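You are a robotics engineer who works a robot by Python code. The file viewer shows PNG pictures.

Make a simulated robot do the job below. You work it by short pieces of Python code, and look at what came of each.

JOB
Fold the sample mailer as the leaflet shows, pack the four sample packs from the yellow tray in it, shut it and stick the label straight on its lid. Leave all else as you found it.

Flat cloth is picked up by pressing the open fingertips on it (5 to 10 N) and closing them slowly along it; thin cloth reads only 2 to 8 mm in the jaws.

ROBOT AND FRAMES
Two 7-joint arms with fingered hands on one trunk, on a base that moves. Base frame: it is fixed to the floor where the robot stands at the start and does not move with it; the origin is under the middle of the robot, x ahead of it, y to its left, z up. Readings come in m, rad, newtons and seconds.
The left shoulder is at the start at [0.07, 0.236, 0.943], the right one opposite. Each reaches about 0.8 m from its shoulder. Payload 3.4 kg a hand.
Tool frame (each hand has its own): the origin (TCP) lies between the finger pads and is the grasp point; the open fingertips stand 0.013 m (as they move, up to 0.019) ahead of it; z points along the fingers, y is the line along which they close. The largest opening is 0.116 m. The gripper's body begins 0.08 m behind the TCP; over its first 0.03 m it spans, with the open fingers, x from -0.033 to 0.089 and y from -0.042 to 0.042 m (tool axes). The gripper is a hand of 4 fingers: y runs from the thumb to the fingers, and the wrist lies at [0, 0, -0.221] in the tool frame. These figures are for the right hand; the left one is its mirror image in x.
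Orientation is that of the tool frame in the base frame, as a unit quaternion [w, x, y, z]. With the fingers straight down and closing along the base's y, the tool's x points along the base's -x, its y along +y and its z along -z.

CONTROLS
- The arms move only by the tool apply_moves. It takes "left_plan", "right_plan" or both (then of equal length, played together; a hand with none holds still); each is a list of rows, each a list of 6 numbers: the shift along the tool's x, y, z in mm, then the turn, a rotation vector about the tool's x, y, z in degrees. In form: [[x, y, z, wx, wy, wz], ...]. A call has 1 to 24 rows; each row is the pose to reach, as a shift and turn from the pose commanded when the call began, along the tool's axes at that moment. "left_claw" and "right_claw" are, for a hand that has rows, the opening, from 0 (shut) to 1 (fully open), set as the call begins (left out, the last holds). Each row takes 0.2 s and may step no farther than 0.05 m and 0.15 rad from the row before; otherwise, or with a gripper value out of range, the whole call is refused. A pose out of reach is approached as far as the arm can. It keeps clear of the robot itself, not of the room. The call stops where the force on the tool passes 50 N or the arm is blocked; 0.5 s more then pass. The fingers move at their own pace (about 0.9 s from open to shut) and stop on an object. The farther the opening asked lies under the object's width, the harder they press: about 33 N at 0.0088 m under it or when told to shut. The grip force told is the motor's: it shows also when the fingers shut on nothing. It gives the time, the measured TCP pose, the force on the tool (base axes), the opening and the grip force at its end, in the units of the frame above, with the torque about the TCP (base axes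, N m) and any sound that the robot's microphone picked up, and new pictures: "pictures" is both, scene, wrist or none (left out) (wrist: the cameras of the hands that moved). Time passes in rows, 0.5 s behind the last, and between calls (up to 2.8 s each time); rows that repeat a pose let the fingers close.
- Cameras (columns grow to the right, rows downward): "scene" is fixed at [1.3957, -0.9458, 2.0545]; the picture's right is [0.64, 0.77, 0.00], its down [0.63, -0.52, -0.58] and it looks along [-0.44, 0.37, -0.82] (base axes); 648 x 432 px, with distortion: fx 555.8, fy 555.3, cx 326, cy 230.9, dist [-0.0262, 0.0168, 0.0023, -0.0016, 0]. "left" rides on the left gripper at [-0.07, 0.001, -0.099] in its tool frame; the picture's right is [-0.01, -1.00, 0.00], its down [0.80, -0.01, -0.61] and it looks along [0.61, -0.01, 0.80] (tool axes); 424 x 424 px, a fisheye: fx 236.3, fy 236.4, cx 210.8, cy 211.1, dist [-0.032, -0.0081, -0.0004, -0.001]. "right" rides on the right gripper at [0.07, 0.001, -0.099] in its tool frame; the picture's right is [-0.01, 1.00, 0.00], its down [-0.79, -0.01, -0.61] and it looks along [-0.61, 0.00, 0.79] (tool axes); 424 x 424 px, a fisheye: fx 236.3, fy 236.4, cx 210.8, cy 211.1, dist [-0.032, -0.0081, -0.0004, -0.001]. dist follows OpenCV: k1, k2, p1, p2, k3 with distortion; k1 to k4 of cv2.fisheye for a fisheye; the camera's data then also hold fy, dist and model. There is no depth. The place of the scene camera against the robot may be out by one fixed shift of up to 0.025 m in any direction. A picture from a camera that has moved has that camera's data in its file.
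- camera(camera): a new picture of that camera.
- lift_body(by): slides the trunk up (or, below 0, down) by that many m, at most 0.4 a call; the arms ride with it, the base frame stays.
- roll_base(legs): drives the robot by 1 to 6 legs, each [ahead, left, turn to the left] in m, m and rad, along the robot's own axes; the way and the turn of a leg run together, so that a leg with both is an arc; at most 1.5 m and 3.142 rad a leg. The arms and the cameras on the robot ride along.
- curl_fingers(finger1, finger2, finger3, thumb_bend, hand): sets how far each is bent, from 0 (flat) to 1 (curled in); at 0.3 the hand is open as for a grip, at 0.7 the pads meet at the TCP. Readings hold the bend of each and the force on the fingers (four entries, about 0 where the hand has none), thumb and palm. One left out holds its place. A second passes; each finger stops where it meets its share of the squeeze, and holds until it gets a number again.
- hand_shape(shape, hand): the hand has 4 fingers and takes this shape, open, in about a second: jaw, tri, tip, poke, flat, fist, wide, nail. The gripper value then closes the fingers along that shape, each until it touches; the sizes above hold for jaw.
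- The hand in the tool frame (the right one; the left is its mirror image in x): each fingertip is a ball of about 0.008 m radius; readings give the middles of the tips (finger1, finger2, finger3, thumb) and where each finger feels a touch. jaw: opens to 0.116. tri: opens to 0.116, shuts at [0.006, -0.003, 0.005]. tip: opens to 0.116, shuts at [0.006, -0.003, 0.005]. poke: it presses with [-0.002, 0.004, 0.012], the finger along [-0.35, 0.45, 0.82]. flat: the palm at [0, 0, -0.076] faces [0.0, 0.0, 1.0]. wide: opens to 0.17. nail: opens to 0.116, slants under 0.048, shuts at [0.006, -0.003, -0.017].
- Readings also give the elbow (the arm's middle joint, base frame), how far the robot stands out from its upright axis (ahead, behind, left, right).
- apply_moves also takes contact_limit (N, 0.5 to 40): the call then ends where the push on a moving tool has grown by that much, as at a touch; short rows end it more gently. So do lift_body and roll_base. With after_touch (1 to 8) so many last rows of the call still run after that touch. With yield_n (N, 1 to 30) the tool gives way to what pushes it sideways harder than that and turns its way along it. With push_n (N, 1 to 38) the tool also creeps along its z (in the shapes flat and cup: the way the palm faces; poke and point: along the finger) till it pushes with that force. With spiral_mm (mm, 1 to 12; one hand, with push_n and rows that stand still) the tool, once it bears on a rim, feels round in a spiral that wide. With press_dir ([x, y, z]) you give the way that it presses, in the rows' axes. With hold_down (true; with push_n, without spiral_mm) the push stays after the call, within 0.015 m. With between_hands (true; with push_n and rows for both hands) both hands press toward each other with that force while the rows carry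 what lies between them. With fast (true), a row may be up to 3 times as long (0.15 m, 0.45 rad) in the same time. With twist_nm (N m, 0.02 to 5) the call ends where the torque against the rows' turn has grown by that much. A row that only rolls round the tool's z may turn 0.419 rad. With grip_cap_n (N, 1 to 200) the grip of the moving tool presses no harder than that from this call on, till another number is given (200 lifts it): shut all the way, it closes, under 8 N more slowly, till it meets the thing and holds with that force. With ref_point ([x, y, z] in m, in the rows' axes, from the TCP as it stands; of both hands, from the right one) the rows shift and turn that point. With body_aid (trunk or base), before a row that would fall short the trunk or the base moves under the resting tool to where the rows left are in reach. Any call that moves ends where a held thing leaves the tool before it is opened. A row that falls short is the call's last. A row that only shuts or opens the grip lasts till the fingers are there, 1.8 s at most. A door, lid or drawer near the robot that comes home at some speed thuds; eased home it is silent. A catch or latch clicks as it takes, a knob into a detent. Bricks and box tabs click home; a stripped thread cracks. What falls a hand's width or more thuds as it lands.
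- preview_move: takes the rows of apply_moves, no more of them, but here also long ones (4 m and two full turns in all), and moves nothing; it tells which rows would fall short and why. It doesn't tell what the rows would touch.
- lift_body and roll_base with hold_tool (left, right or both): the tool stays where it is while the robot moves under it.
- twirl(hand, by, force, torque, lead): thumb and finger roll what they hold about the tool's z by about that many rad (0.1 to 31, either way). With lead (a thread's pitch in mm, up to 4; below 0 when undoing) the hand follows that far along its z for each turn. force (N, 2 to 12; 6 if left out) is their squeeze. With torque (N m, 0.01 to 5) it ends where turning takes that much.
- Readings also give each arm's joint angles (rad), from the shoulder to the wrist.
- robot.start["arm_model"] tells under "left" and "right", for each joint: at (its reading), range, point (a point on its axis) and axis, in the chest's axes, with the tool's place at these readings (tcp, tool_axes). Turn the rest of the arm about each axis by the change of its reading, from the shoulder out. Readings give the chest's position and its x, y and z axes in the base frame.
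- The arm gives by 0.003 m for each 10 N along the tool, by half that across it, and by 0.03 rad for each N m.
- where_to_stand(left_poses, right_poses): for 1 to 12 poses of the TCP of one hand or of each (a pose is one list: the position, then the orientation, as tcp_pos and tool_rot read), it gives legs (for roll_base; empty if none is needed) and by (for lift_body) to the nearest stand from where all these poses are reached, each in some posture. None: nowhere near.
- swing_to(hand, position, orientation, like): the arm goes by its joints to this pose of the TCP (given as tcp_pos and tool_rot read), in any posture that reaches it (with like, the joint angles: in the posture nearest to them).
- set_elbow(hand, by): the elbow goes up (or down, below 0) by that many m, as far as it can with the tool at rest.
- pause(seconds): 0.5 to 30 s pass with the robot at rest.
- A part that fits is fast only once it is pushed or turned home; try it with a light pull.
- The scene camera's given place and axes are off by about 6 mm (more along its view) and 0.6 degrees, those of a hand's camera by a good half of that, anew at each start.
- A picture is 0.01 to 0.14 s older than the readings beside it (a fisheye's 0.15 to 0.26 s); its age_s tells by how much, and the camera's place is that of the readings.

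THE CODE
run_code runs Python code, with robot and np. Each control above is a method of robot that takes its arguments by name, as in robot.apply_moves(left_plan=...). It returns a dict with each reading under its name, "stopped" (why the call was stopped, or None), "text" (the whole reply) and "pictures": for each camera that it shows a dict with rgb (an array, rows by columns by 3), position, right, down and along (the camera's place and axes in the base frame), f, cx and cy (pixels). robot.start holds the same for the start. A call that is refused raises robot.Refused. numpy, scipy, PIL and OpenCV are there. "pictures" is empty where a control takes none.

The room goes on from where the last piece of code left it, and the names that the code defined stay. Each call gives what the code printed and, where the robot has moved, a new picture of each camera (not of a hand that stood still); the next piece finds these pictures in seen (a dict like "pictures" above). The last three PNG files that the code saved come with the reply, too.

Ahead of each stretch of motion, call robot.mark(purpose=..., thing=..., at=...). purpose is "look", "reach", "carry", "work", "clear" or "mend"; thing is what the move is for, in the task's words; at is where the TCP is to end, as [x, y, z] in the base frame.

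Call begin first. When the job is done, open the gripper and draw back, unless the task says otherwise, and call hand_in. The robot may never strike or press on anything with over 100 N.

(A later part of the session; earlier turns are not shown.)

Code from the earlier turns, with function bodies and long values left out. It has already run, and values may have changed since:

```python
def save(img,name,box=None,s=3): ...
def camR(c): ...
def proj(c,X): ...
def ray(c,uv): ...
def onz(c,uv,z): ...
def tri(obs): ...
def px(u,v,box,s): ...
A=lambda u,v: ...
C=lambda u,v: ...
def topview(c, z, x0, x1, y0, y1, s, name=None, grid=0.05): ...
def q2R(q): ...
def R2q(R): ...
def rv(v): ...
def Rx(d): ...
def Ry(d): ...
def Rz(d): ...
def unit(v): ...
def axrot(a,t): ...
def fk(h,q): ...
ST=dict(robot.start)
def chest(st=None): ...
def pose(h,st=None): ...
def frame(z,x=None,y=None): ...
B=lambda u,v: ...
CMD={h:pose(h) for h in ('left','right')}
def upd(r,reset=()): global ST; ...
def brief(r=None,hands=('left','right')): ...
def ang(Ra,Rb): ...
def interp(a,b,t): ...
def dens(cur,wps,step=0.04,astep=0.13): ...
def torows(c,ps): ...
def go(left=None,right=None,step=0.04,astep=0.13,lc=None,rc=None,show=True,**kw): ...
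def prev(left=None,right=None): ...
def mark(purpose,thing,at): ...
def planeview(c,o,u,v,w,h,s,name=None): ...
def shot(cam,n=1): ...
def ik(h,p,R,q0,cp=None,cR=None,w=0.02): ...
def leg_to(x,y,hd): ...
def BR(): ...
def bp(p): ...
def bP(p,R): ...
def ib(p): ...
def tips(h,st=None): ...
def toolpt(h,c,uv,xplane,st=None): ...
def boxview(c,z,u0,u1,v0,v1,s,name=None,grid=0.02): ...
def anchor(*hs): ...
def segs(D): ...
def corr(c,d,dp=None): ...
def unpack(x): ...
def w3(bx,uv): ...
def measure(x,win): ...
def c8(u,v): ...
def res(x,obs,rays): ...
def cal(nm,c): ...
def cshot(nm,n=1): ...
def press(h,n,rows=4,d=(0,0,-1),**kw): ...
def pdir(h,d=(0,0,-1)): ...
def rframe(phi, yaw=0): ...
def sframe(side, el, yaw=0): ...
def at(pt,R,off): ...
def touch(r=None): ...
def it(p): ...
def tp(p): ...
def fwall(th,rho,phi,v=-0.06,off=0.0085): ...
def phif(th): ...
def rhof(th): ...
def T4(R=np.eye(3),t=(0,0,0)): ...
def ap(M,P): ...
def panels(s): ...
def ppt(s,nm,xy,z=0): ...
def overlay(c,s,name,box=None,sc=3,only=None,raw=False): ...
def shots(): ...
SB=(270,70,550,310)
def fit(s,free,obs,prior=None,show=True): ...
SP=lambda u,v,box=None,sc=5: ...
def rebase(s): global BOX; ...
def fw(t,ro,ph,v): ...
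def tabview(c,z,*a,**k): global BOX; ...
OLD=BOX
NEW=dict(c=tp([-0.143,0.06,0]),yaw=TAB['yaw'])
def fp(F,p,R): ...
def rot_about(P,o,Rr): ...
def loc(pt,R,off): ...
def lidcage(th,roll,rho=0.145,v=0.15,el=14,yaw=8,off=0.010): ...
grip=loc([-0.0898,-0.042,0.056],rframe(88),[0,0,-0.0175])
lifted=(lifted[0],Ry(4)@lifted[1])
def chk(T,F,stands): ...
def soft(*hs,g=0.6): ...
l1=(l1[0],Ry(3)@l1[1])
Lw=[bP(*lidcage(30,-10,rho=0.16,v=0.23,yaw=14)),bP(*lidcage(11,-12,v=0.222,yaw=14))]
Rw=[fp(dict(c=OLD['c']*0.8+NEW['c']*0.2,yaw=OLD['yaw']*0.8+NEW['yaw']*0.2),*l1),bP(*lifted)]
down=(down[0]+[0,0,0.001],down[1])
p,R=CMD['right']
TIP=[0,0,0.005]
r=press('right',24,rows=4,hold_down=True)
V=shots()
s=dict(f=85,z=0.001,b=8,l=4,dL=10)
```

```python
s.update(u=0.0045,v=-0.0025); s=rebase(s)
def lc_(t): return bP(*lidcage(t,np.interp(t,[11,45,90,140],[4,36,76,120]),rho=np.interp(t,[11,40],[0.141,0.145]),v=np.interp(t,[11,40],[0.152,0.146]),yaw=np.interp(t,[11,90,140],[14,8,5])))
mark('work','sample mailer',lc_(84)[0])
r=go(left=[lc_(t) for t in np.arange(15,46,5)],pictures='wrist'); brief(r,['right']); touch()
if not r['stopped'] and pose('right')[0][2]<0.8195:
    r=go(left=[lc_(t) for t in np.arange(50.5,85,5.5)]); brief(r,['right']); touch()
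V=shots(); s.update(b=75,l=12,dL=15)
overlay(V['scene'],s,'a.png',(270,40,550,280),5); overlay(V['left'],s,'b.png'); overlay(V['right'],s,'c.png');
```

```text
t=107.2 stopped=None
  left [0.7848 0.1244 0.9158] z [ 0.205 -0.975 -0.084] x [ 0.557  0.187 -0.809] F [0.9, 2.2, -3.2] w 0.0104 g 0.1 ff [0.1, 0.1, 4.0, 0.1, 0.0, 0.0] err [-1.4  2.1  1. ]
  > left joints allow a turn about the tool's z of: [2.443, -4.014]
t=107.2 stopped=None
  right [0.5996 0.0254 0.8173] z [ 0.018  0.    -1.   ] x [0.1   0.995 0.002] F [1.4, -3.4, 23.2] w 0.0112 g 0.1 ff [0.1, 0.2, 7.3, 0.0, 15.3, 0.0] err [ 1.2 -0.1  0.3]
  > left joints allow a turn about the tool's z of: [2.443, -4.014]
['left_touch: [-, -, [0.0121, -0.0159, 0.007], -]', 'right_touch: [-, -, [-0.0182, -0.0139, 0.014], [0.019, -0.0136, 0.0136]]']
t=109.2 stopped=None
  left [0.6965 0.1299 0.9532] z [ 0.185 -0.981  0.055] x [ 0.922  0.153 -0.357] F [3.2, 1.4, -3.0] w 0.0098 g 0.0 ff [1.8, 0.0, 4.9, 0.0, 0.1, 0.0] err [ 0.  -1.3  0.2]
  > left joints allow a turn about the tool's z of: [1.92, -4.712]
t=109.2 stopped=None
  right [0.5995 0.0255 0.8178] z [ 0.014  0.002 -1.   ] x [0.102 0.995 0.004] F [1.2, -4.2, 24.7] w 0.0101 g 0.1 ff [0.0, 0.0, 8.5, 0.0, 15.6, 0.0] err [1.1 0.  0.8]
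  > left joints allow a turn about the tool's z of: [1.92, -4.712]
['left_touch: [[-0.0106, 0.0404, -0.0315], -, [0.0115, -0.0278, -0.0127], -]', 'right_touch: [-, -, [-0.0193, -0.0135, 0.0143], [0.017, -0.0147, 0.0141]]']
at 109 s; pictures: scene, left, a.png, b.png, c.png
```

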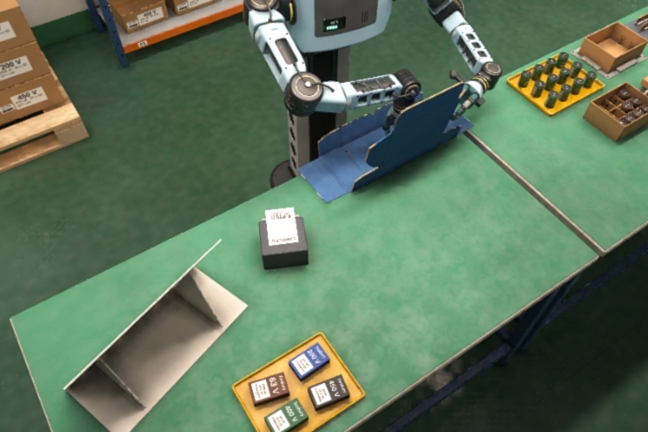

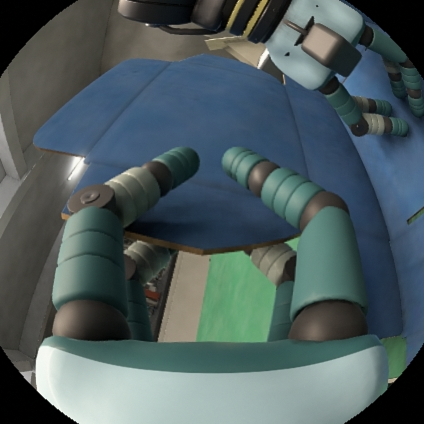

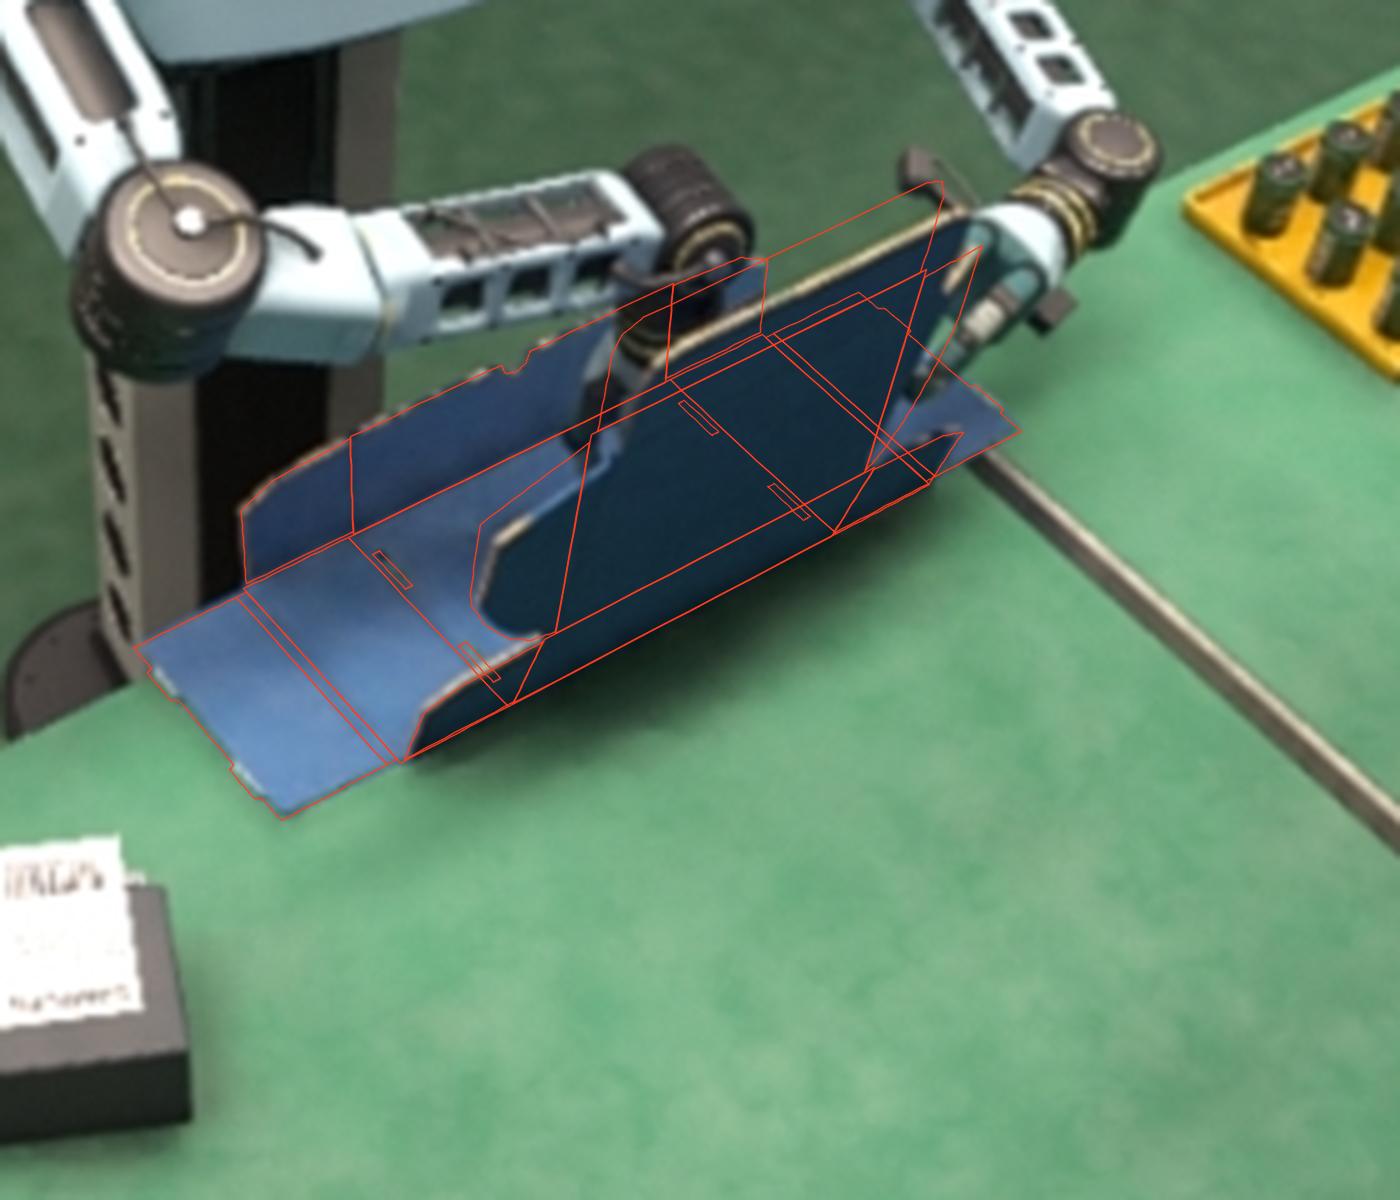

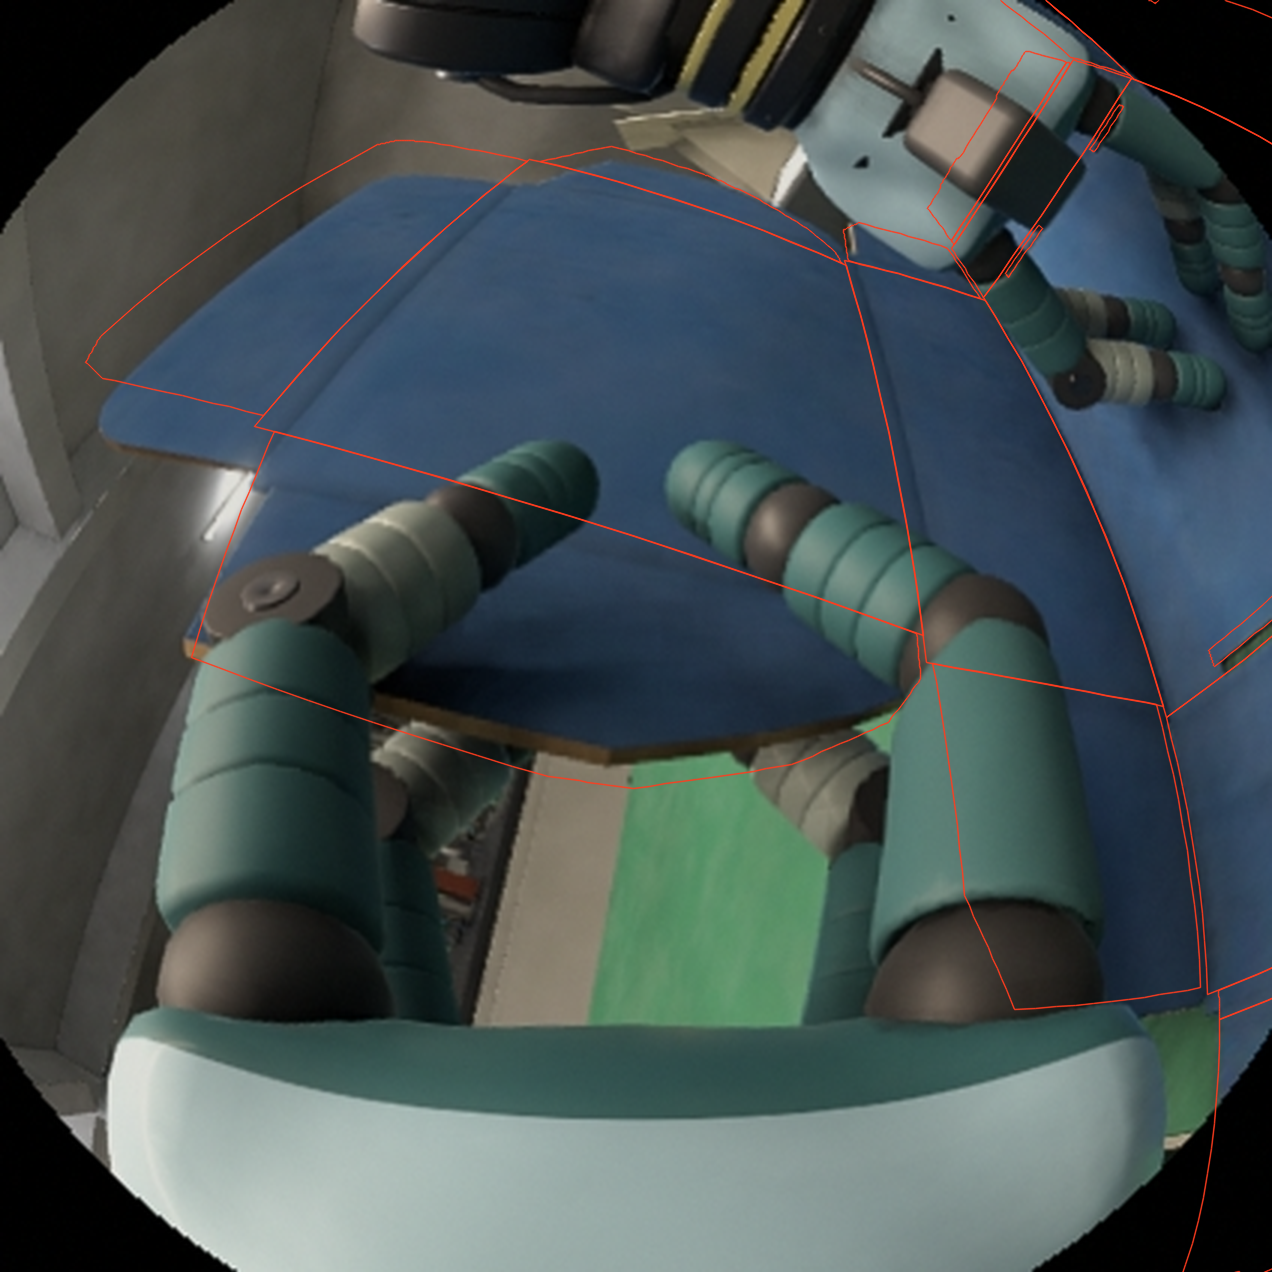

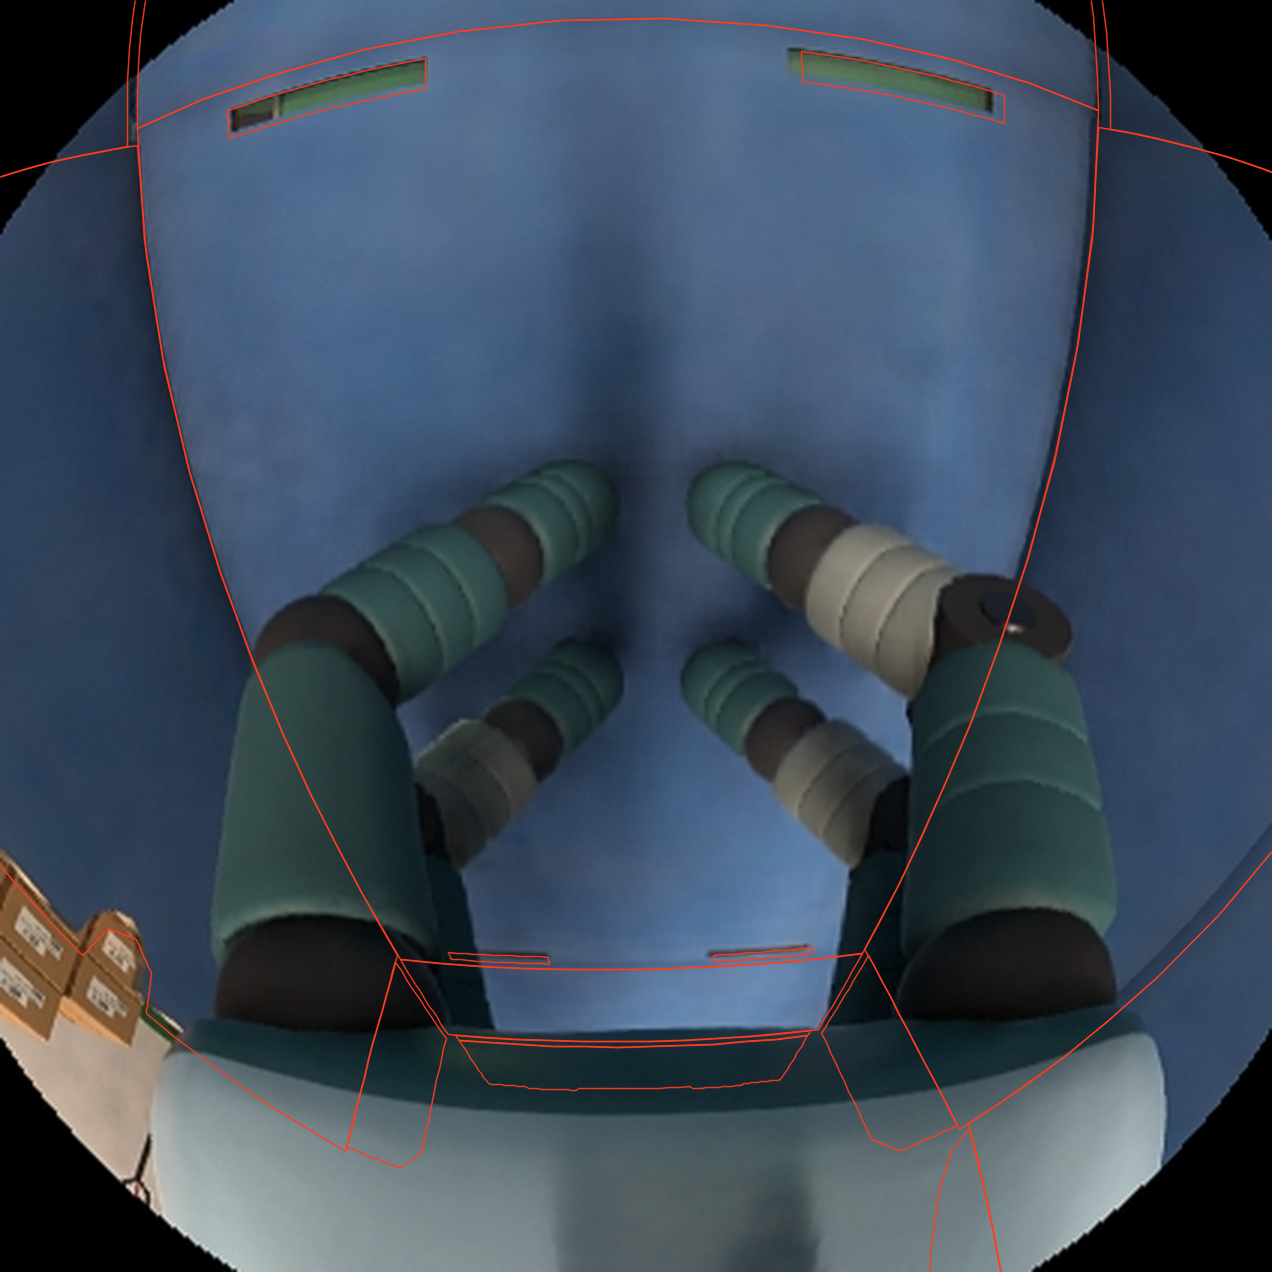

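```python
def deep(t,rho=0.182,v=0.113,el=-3,off=0.0105): return bP(*lidcage(t,t,rho=rho,v=v,el=el,yaw=1,off=off))
soft('left')
mark('work','sample mailer',deep(33)[0])
w=[lc_(t) for t in(74,64,54,45)]+[bP(*lidcage(37,34,rho=0.16,v=0.15,el=6,yaw=7)),deep(32,v=0.148,el=0)]
prev(left=w+[deep(32)]+[deep(t) for t in(60,90,115,135)])
r=go(left=w,step=0.028,astep=0.14); touch()
V=shots(); s.update(b=31,l=1,dL=8)
overlay(V['left'],s,'b.png'); overlay(V['scene'],s,'a.png',(270,40,550,280),5);
```

```text
every row is in reach
left fingertips at the last pose, as now bent (base frame): [[0.528, 0.117, 0.92], [0.554, 0.113, 0.948], [0.573, 0.11, 0.929], [0.547, 0.115, 0.902]]
t=112.2 stopped=None
  left [0.8358 0.1245 0.9068] z [-0.092 -0.996  0.009] x [ 0.529 -0.056 -0.847] F [-0.3, -0.1, 0.4] w 0.0097 g 0.2 ff [0.0, 0.0, 0.0, 0.0, 0.1, 0.0] err [-2.6  0.6 -0.3]
  > left joints allow a turn about the tool's z of: [2.094, -4.014]
['right_touch: [-, -, [-0.0194, -0.0142, 0.0147], [0.0197, -0.0138, 0.0134]]']
at 112 s; pictures: scene, left, b.png, a.png
```

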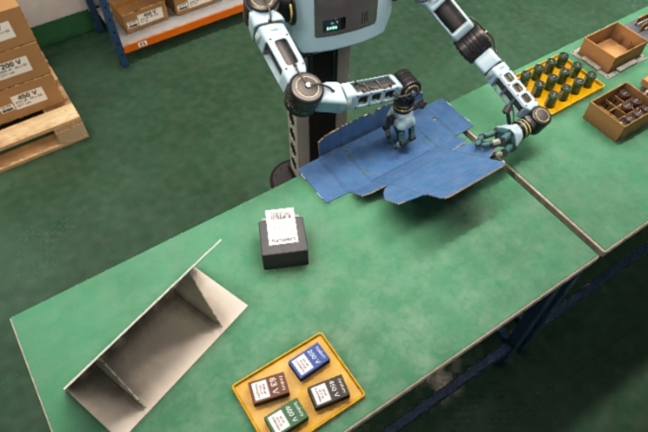

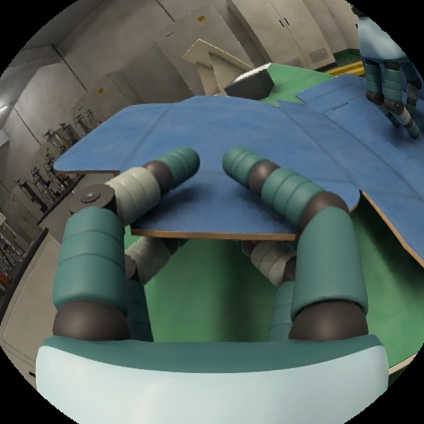

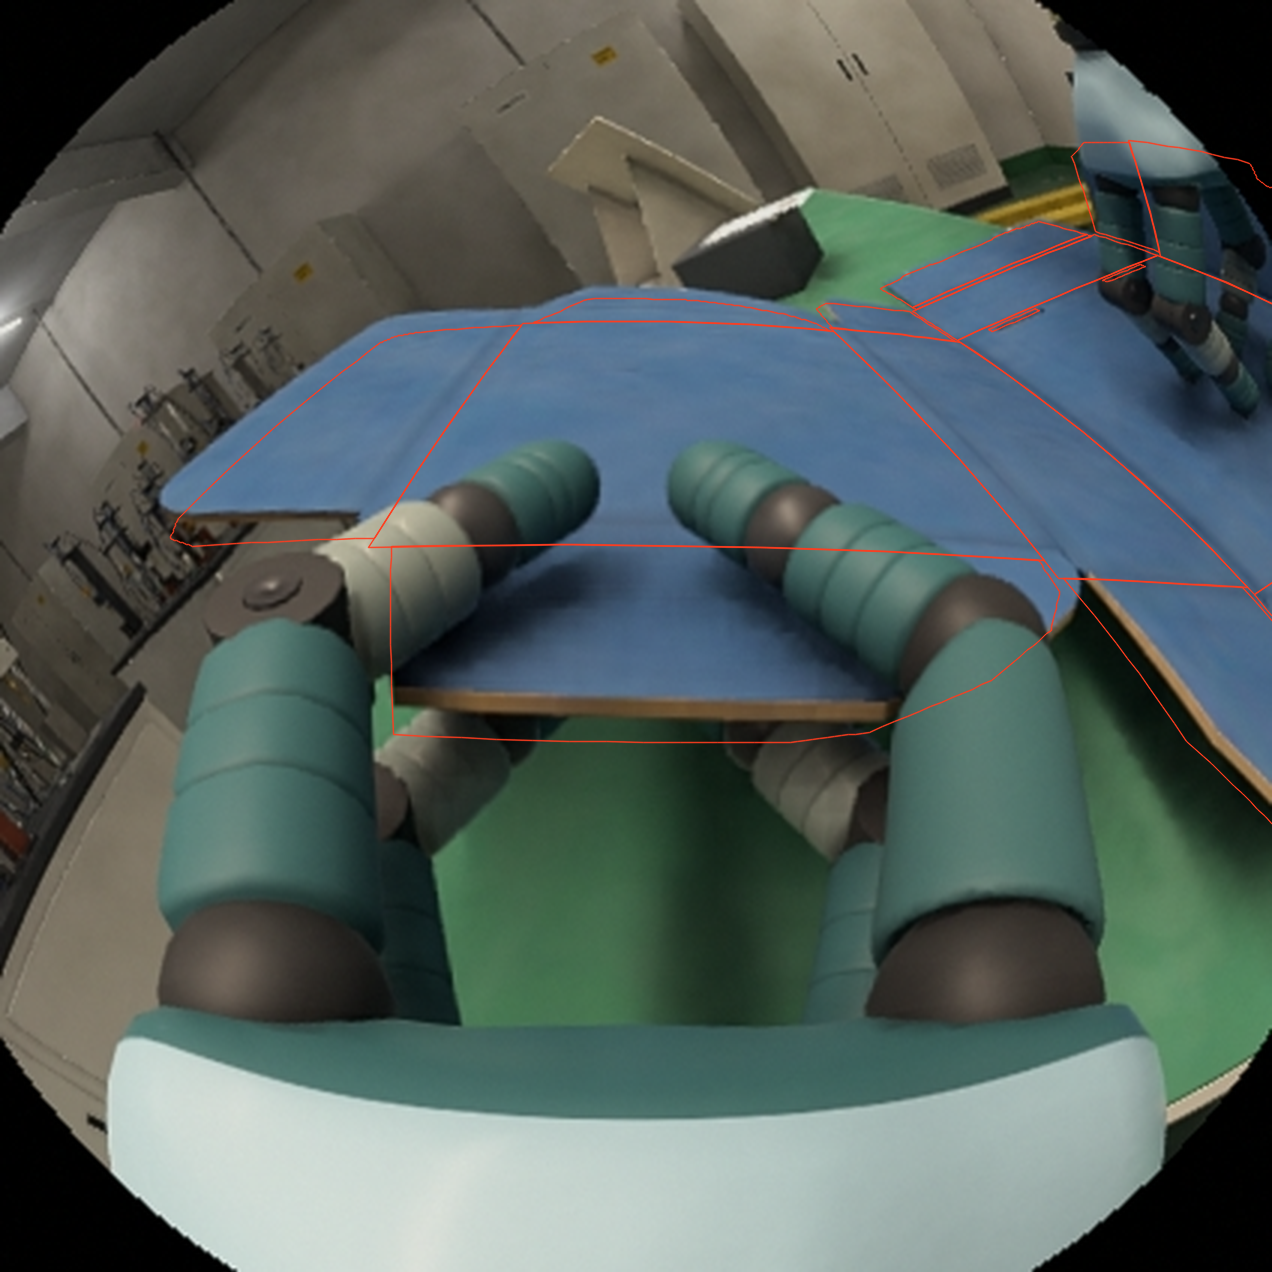

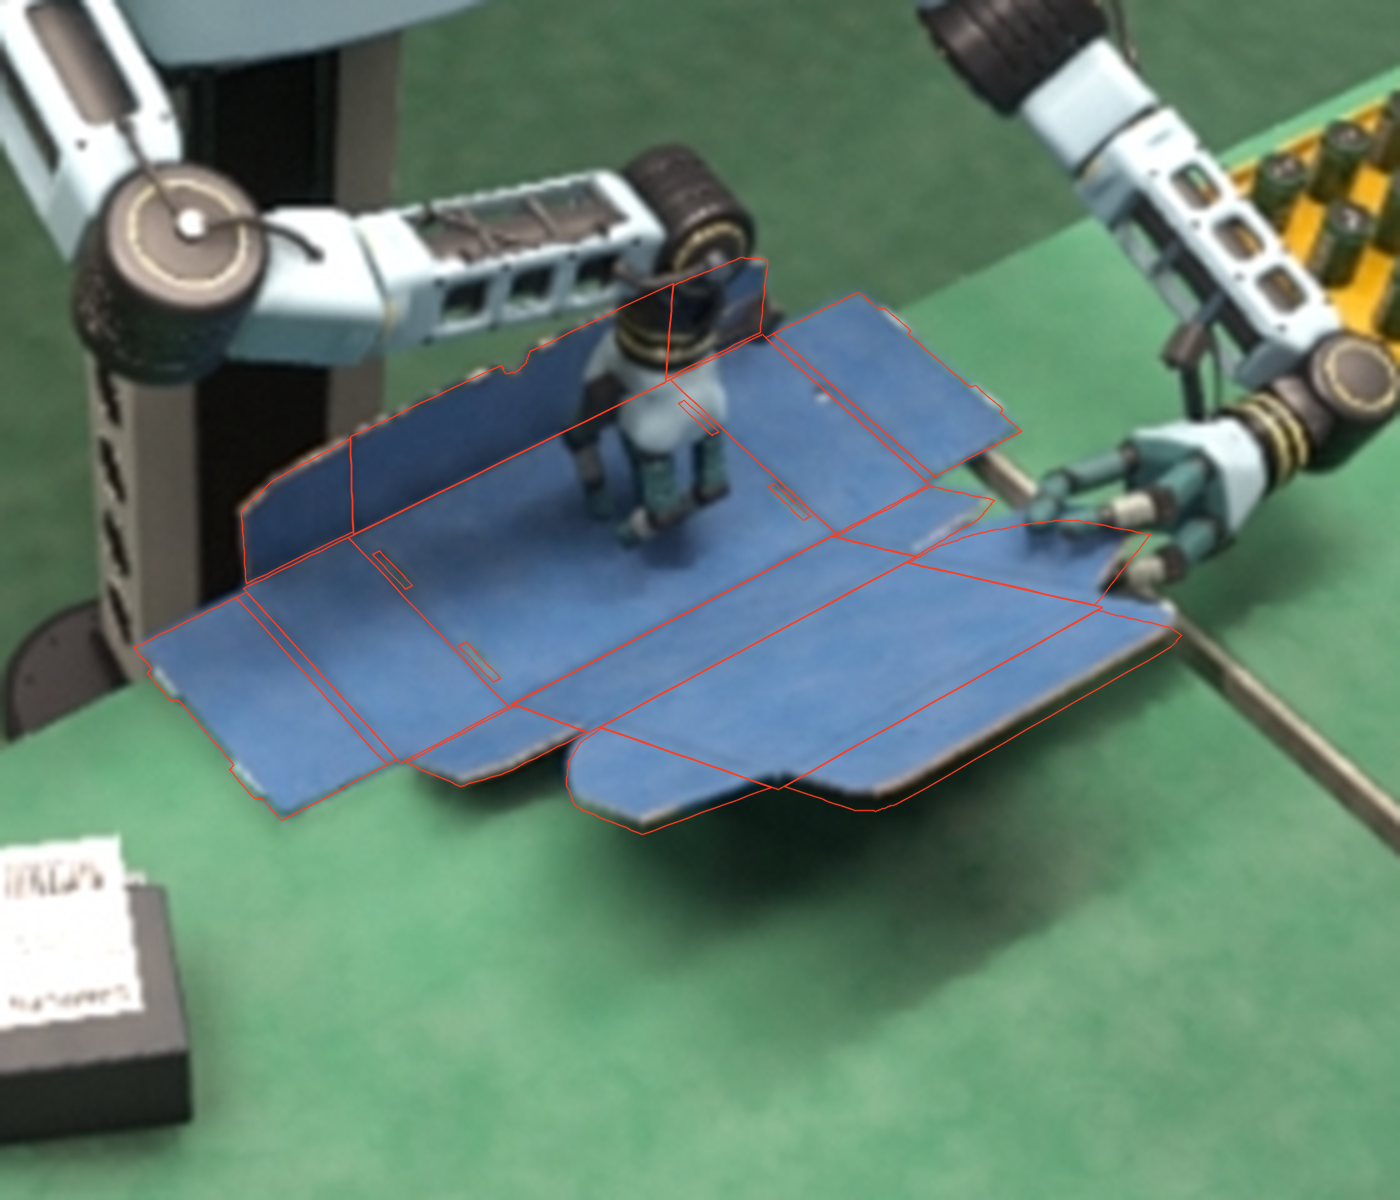

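```python
def anchorL(h):
    p,R=pose(h); F=np.array(ST[h+'_contact_force']); CMD[h]=(p-F*0.00032*(np.linalg.norm(F)>3),R)
soft('left'); anchorL('right')
RLOW=np.array([-0.019,0,0.005]); Rh=sframe(-1,42)
w=[bP(*loc([0.003,0.025,0.035],rframe(89),TIP)),bP(*loc([0.003,-0.12,0.04],sframe(-1,60),RLOW)),bP(*loc([0.003,-0.225,0.022],Rh,RLOW))]
mark('work','sample mailer',w[-1][0])
r=go(left=[deep(33.3,v=0.14,el=-1),deep(33.3),deep(33.3)],right=w,rc=0.5,step=0.035,astep=0.12)
soft('right')
r=go(right=[bP(*loc([0.003,-0.225,0.0],Rh,RLOW))],step=0.004,contact_limit=15,show=False)
r=press('right',28,rows=4,hold_down=True); brief(r,['left']); touch(); print([ib(t) for t in tips('right')])
V=shots(); s.update(b=34,l=0,dL=6)
overlay(V['left'],s,'b.png'); overlay(V['scene'],s,'a.png',(270,40,550,280),5); overlay(V['right'],s,'c.png');
```

```text
t=115.4 stopped=None
  left [0.8334 0.0882 0.9084] z [-0.109 -0.993  0.051] x [ 0.54  -0.102 -0.836] F [0.3, -0.2, 0.1] w 0.0097 g 0.0 ff [0.0, 0.1, 0.0, 0.0, 0.2, 0.0] err [ 0.6 -2.1 -1.8]
  right [ 0.5741 -0.2207  0.8398] z [ 0.077  0.737 -0.672] x [0.063 0.669 0.741] F [0.4, -0.3, -0.3] w 0.0585 g 0.0 ff [0.1, 0.0, 0.0, 0.0, 0.1, 0.0] err [ 1.3 -0.2 -1.2]
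  > left joints allow a turn about the tool's z of: [2.094, -4.014]
  > right joints allow a turn about the tool's z of: [3.142, -3.142]
t=118.5 stopped=None
  right [ 0.5726 -0.2208  0.8288] z [ 0.074  0.74  -0.668] x [0.066 0.665 0.744] F [-2.5, 0.9, 29.1] w 0.058 g 0.0 ff [0.1, 13.2, 15.6, 0.0, 0.0, 0.0] err [0. 0. 0.]
  > right joints allow a turn about the tool's z of: [3.142, -2.967]
t=118.5 stopped=None
  left [0.8319 0.0906 0.91  ] z [-0.111 -0.992  0.053] x [ 0.542 -0.105 -0.834] F [0.4, 0.4, 0.5] w 0.0097 g 0.0 ff [0.1, 0.0, 0.0, 0.0, 0.1, 0.0] err [-0.9  0.3 -0.2]
  > right joints allow a turn about the tool's z of: [3.142, -2.967]
['right_touch: [-, [-0.0225, 0.04, 0.0129], [-0.0227, -0.0409, 0.0133], -]']
[array([ 0.0401, -0.1998,  0.0384]), array([ 0.0391, -0.2256,  0.0106]), array([-0.0351, -0.2262,  0.01  ]), array([-0.0345, -0.2009,  0.0374])]
at 119 s; pictures: scene, right, left, b.png, a.png, c.png
```

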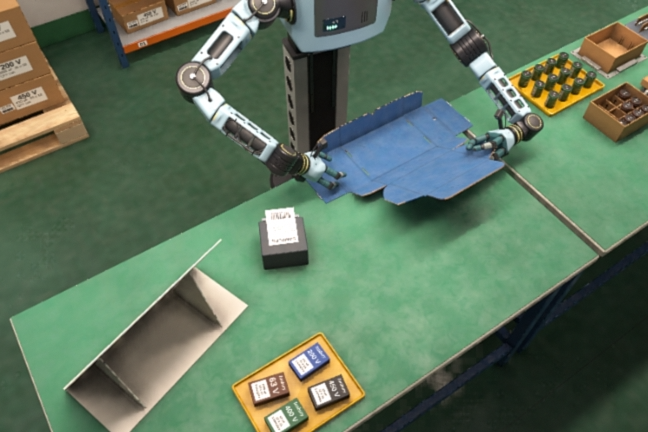

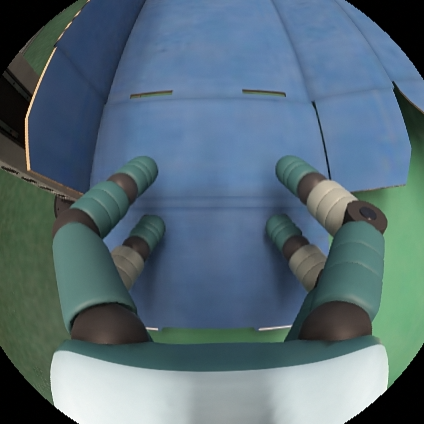

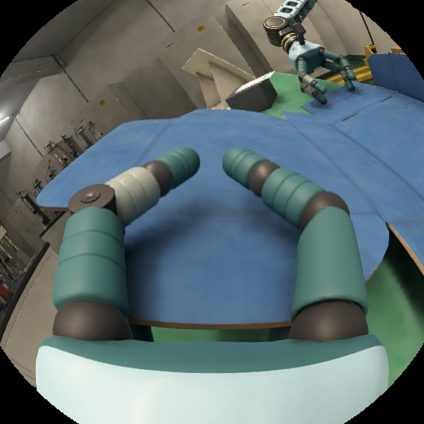

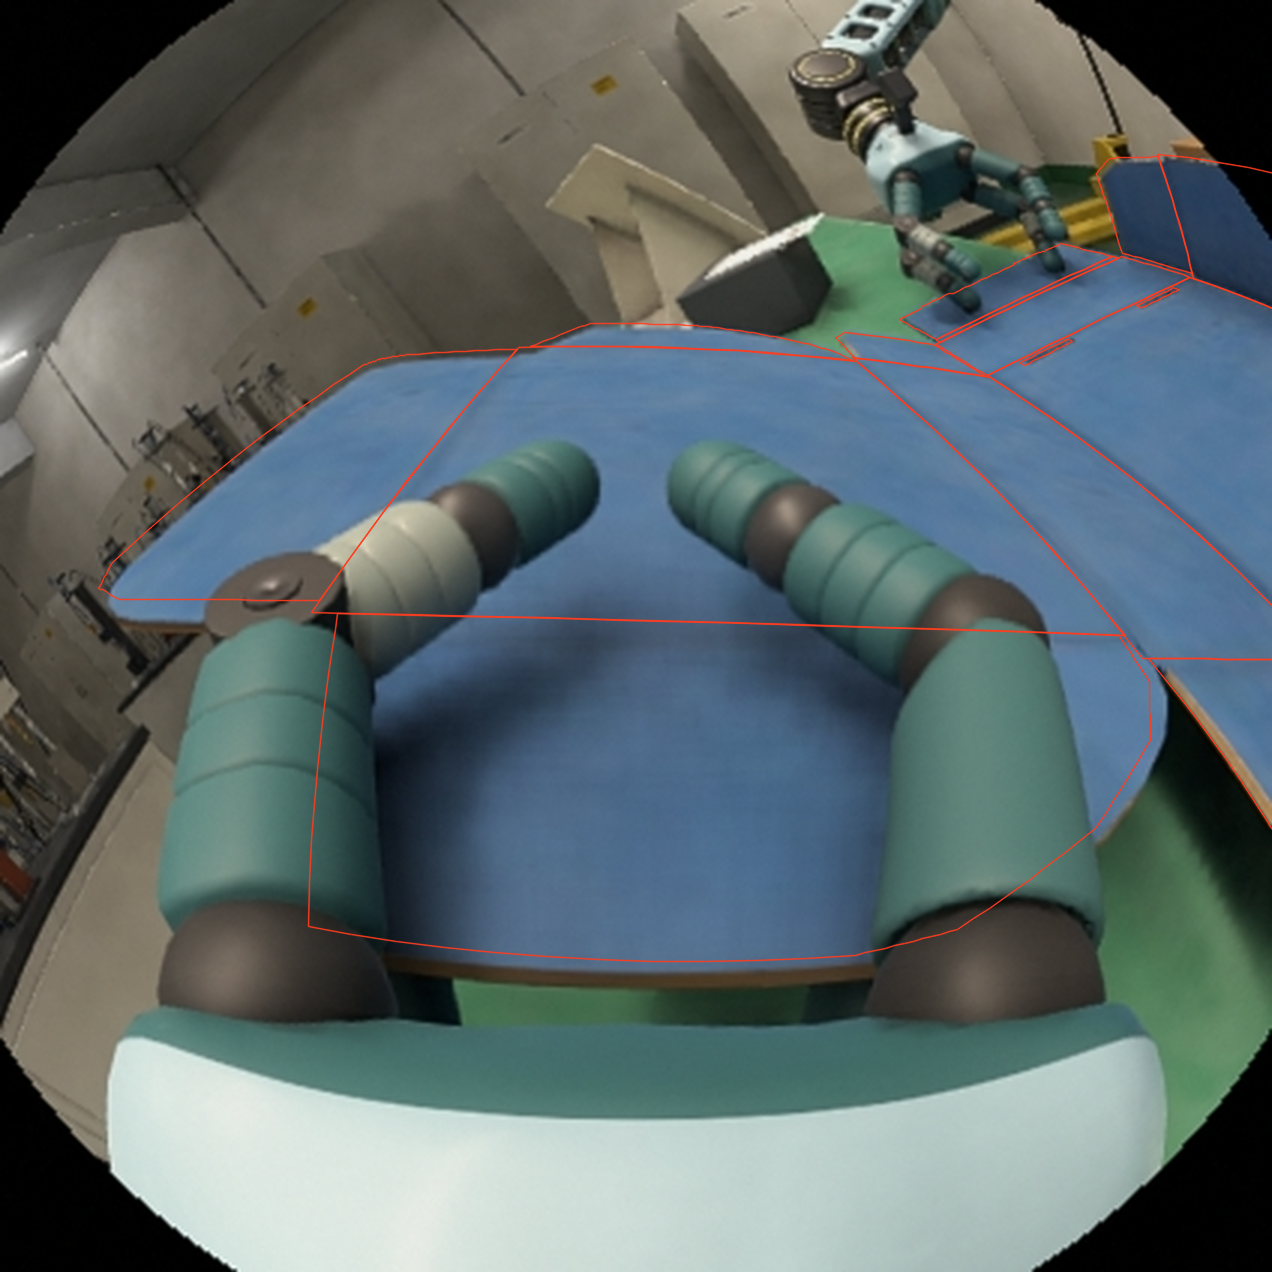

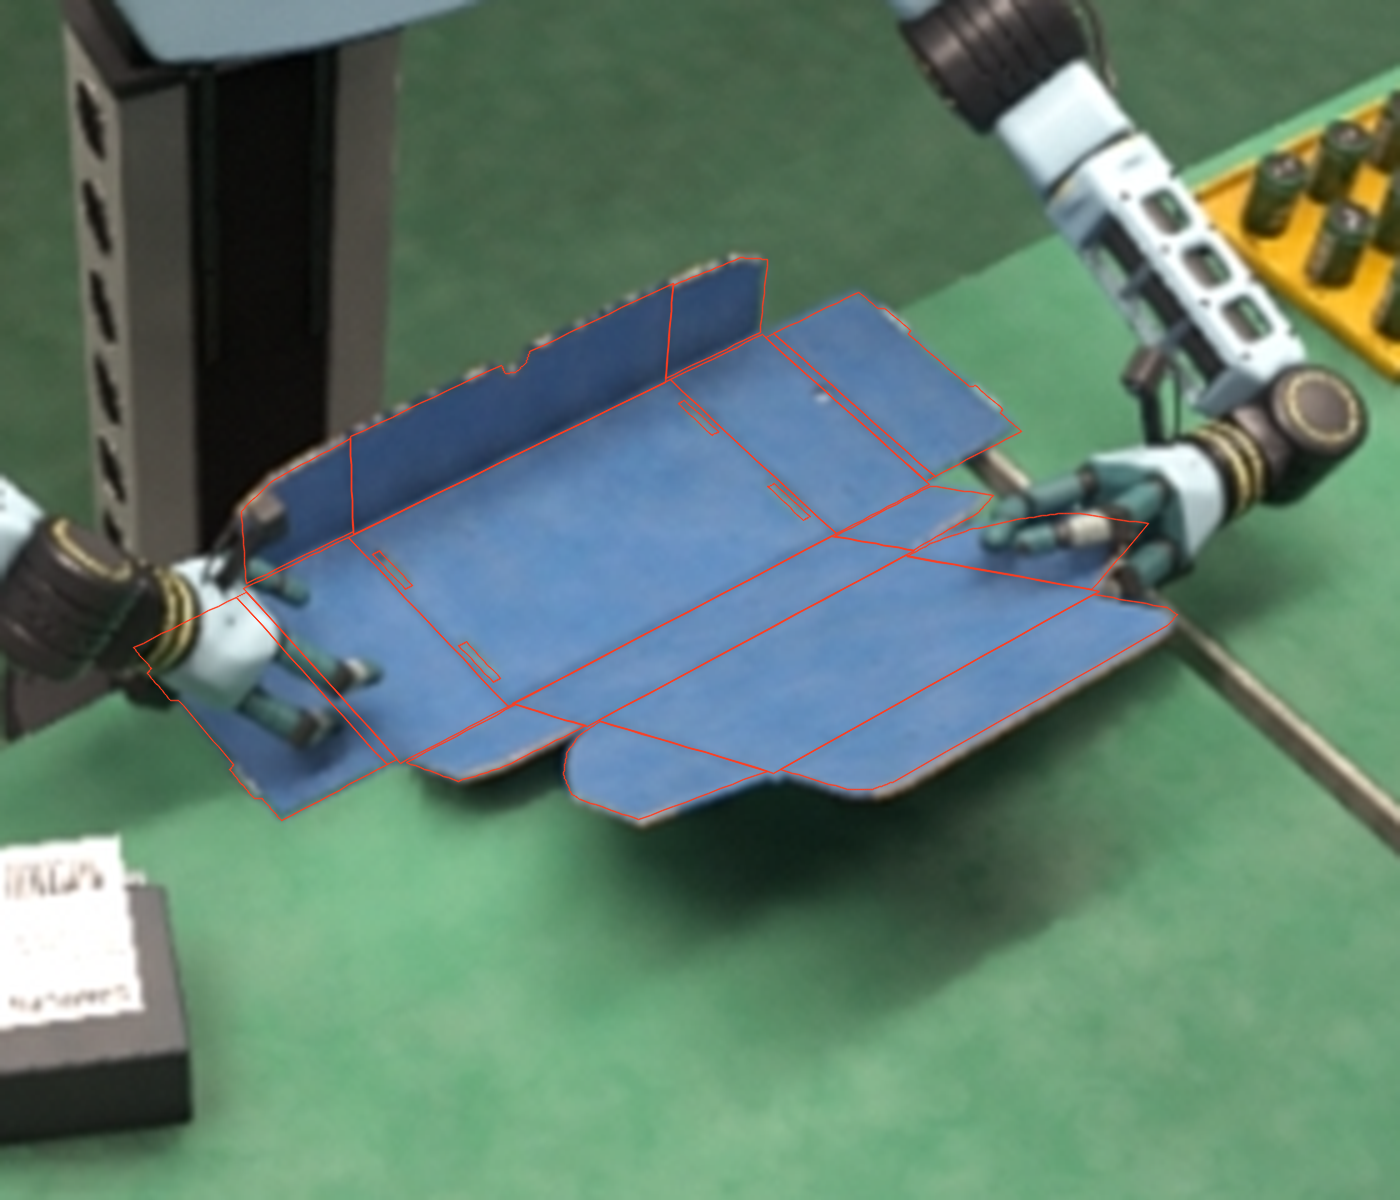

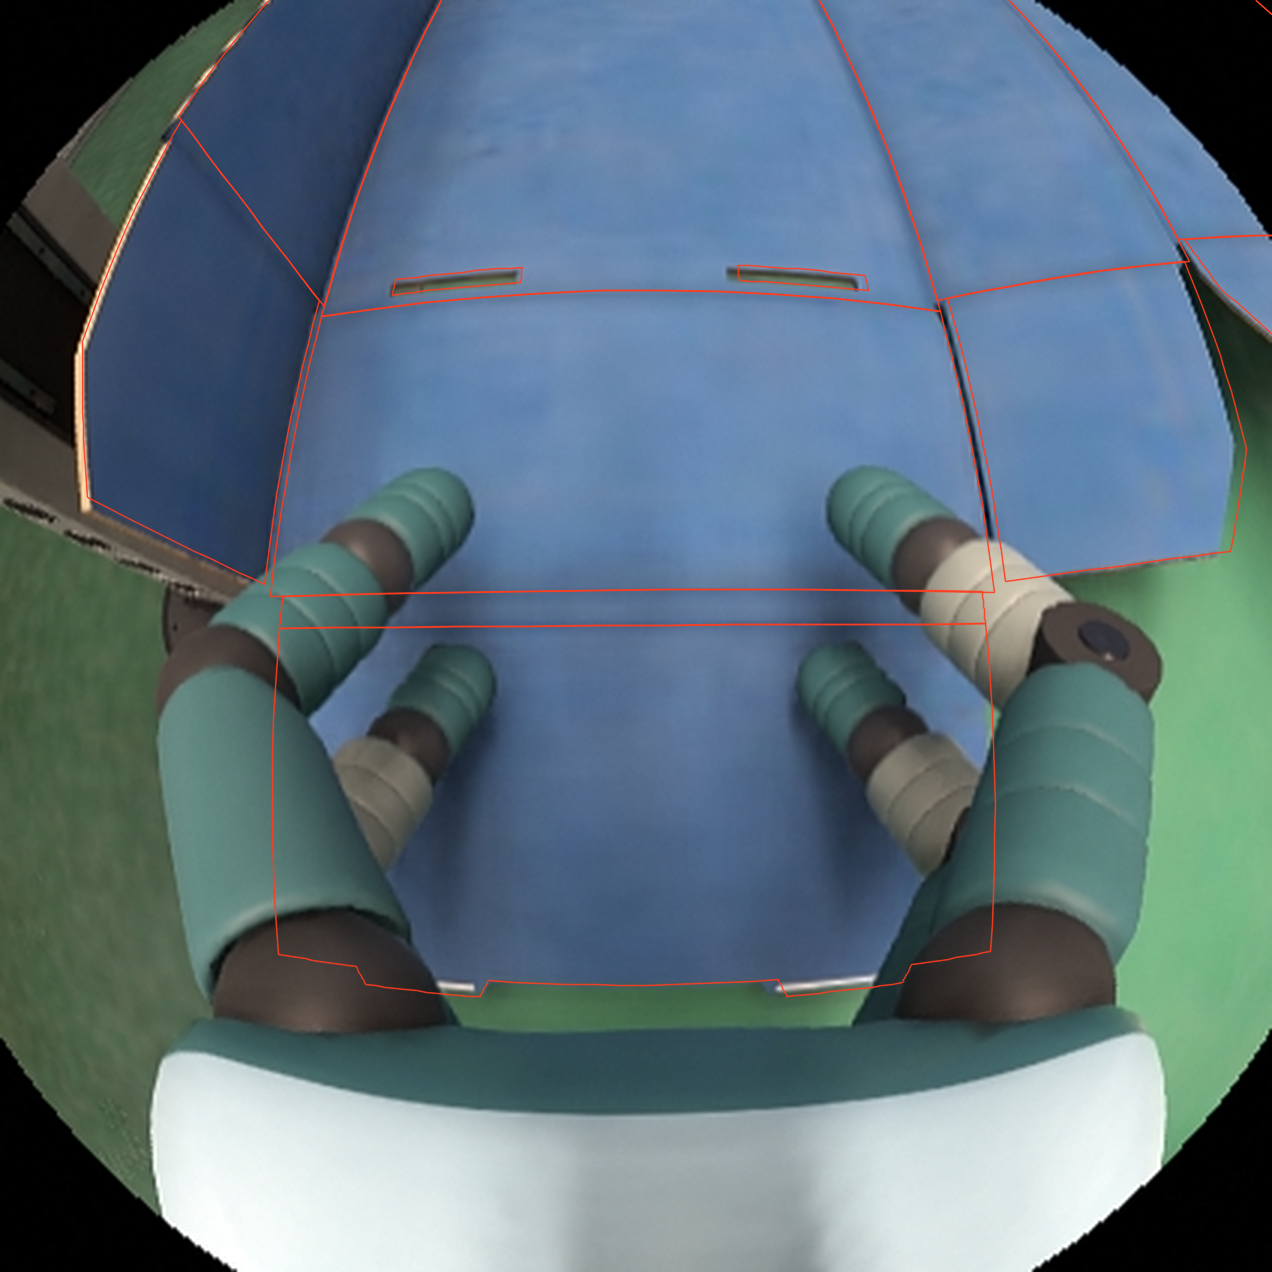

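```python
soft('left')
mark('work','sample mailer',deep(127)[0])
r=go(left=[deep(t) for t in np.linspace(38,127,15)]); brief(r,['right']); touch()
V=shots(); s.update(b=123,l=4,dL=4)
overlay(V['left'],s,'b.png'); overlay(V['scene'],s,'a.png',(270,40,550,280),5); overlay(V['right'],s,'c.png');
```

```text
t=123.0 stopped=None
  left [0.5687 0.1136 0.9424] z [-0.155 -0.988 -0.018] x [ 0.788 -0.134  0.601] F [0.5, 0.0, 0.7] w 0.0098 g 0.0 ff [0.3, 0.0, 1.2, 0.1, 0.1, 0.0] err [-1.8 -2.8 -1.4]
  > left joints allow a turn about the tool's z of: [0.873, -5.76]
t=123.0 stopped=None
  right [ 0.5726 -0.2209  0.8283] z [ 0.071  0.739 -0.67 ] x [0.063 0.667 0.742] F [-2.6, -0.3, 29.5] w 0.0581 g 0.1 ff [0.0, 12.2, 17.5, 0.0, 0.1, 0.0] err [ 0.  -0.1 -0.5]
  > left joints allow a turn about the tool's z of: [0.873, -5.76]
['left_touch: [-, -, [0.0111, -0.0137, 0.0022], -]', 'right_touch: [-, [-0.0234, 0.0417, 0.0128], [-0.0229, -0.0393, 0.0134], -]']
at 123 s; pictures: scene, left, b.png, a.png, c.png
```

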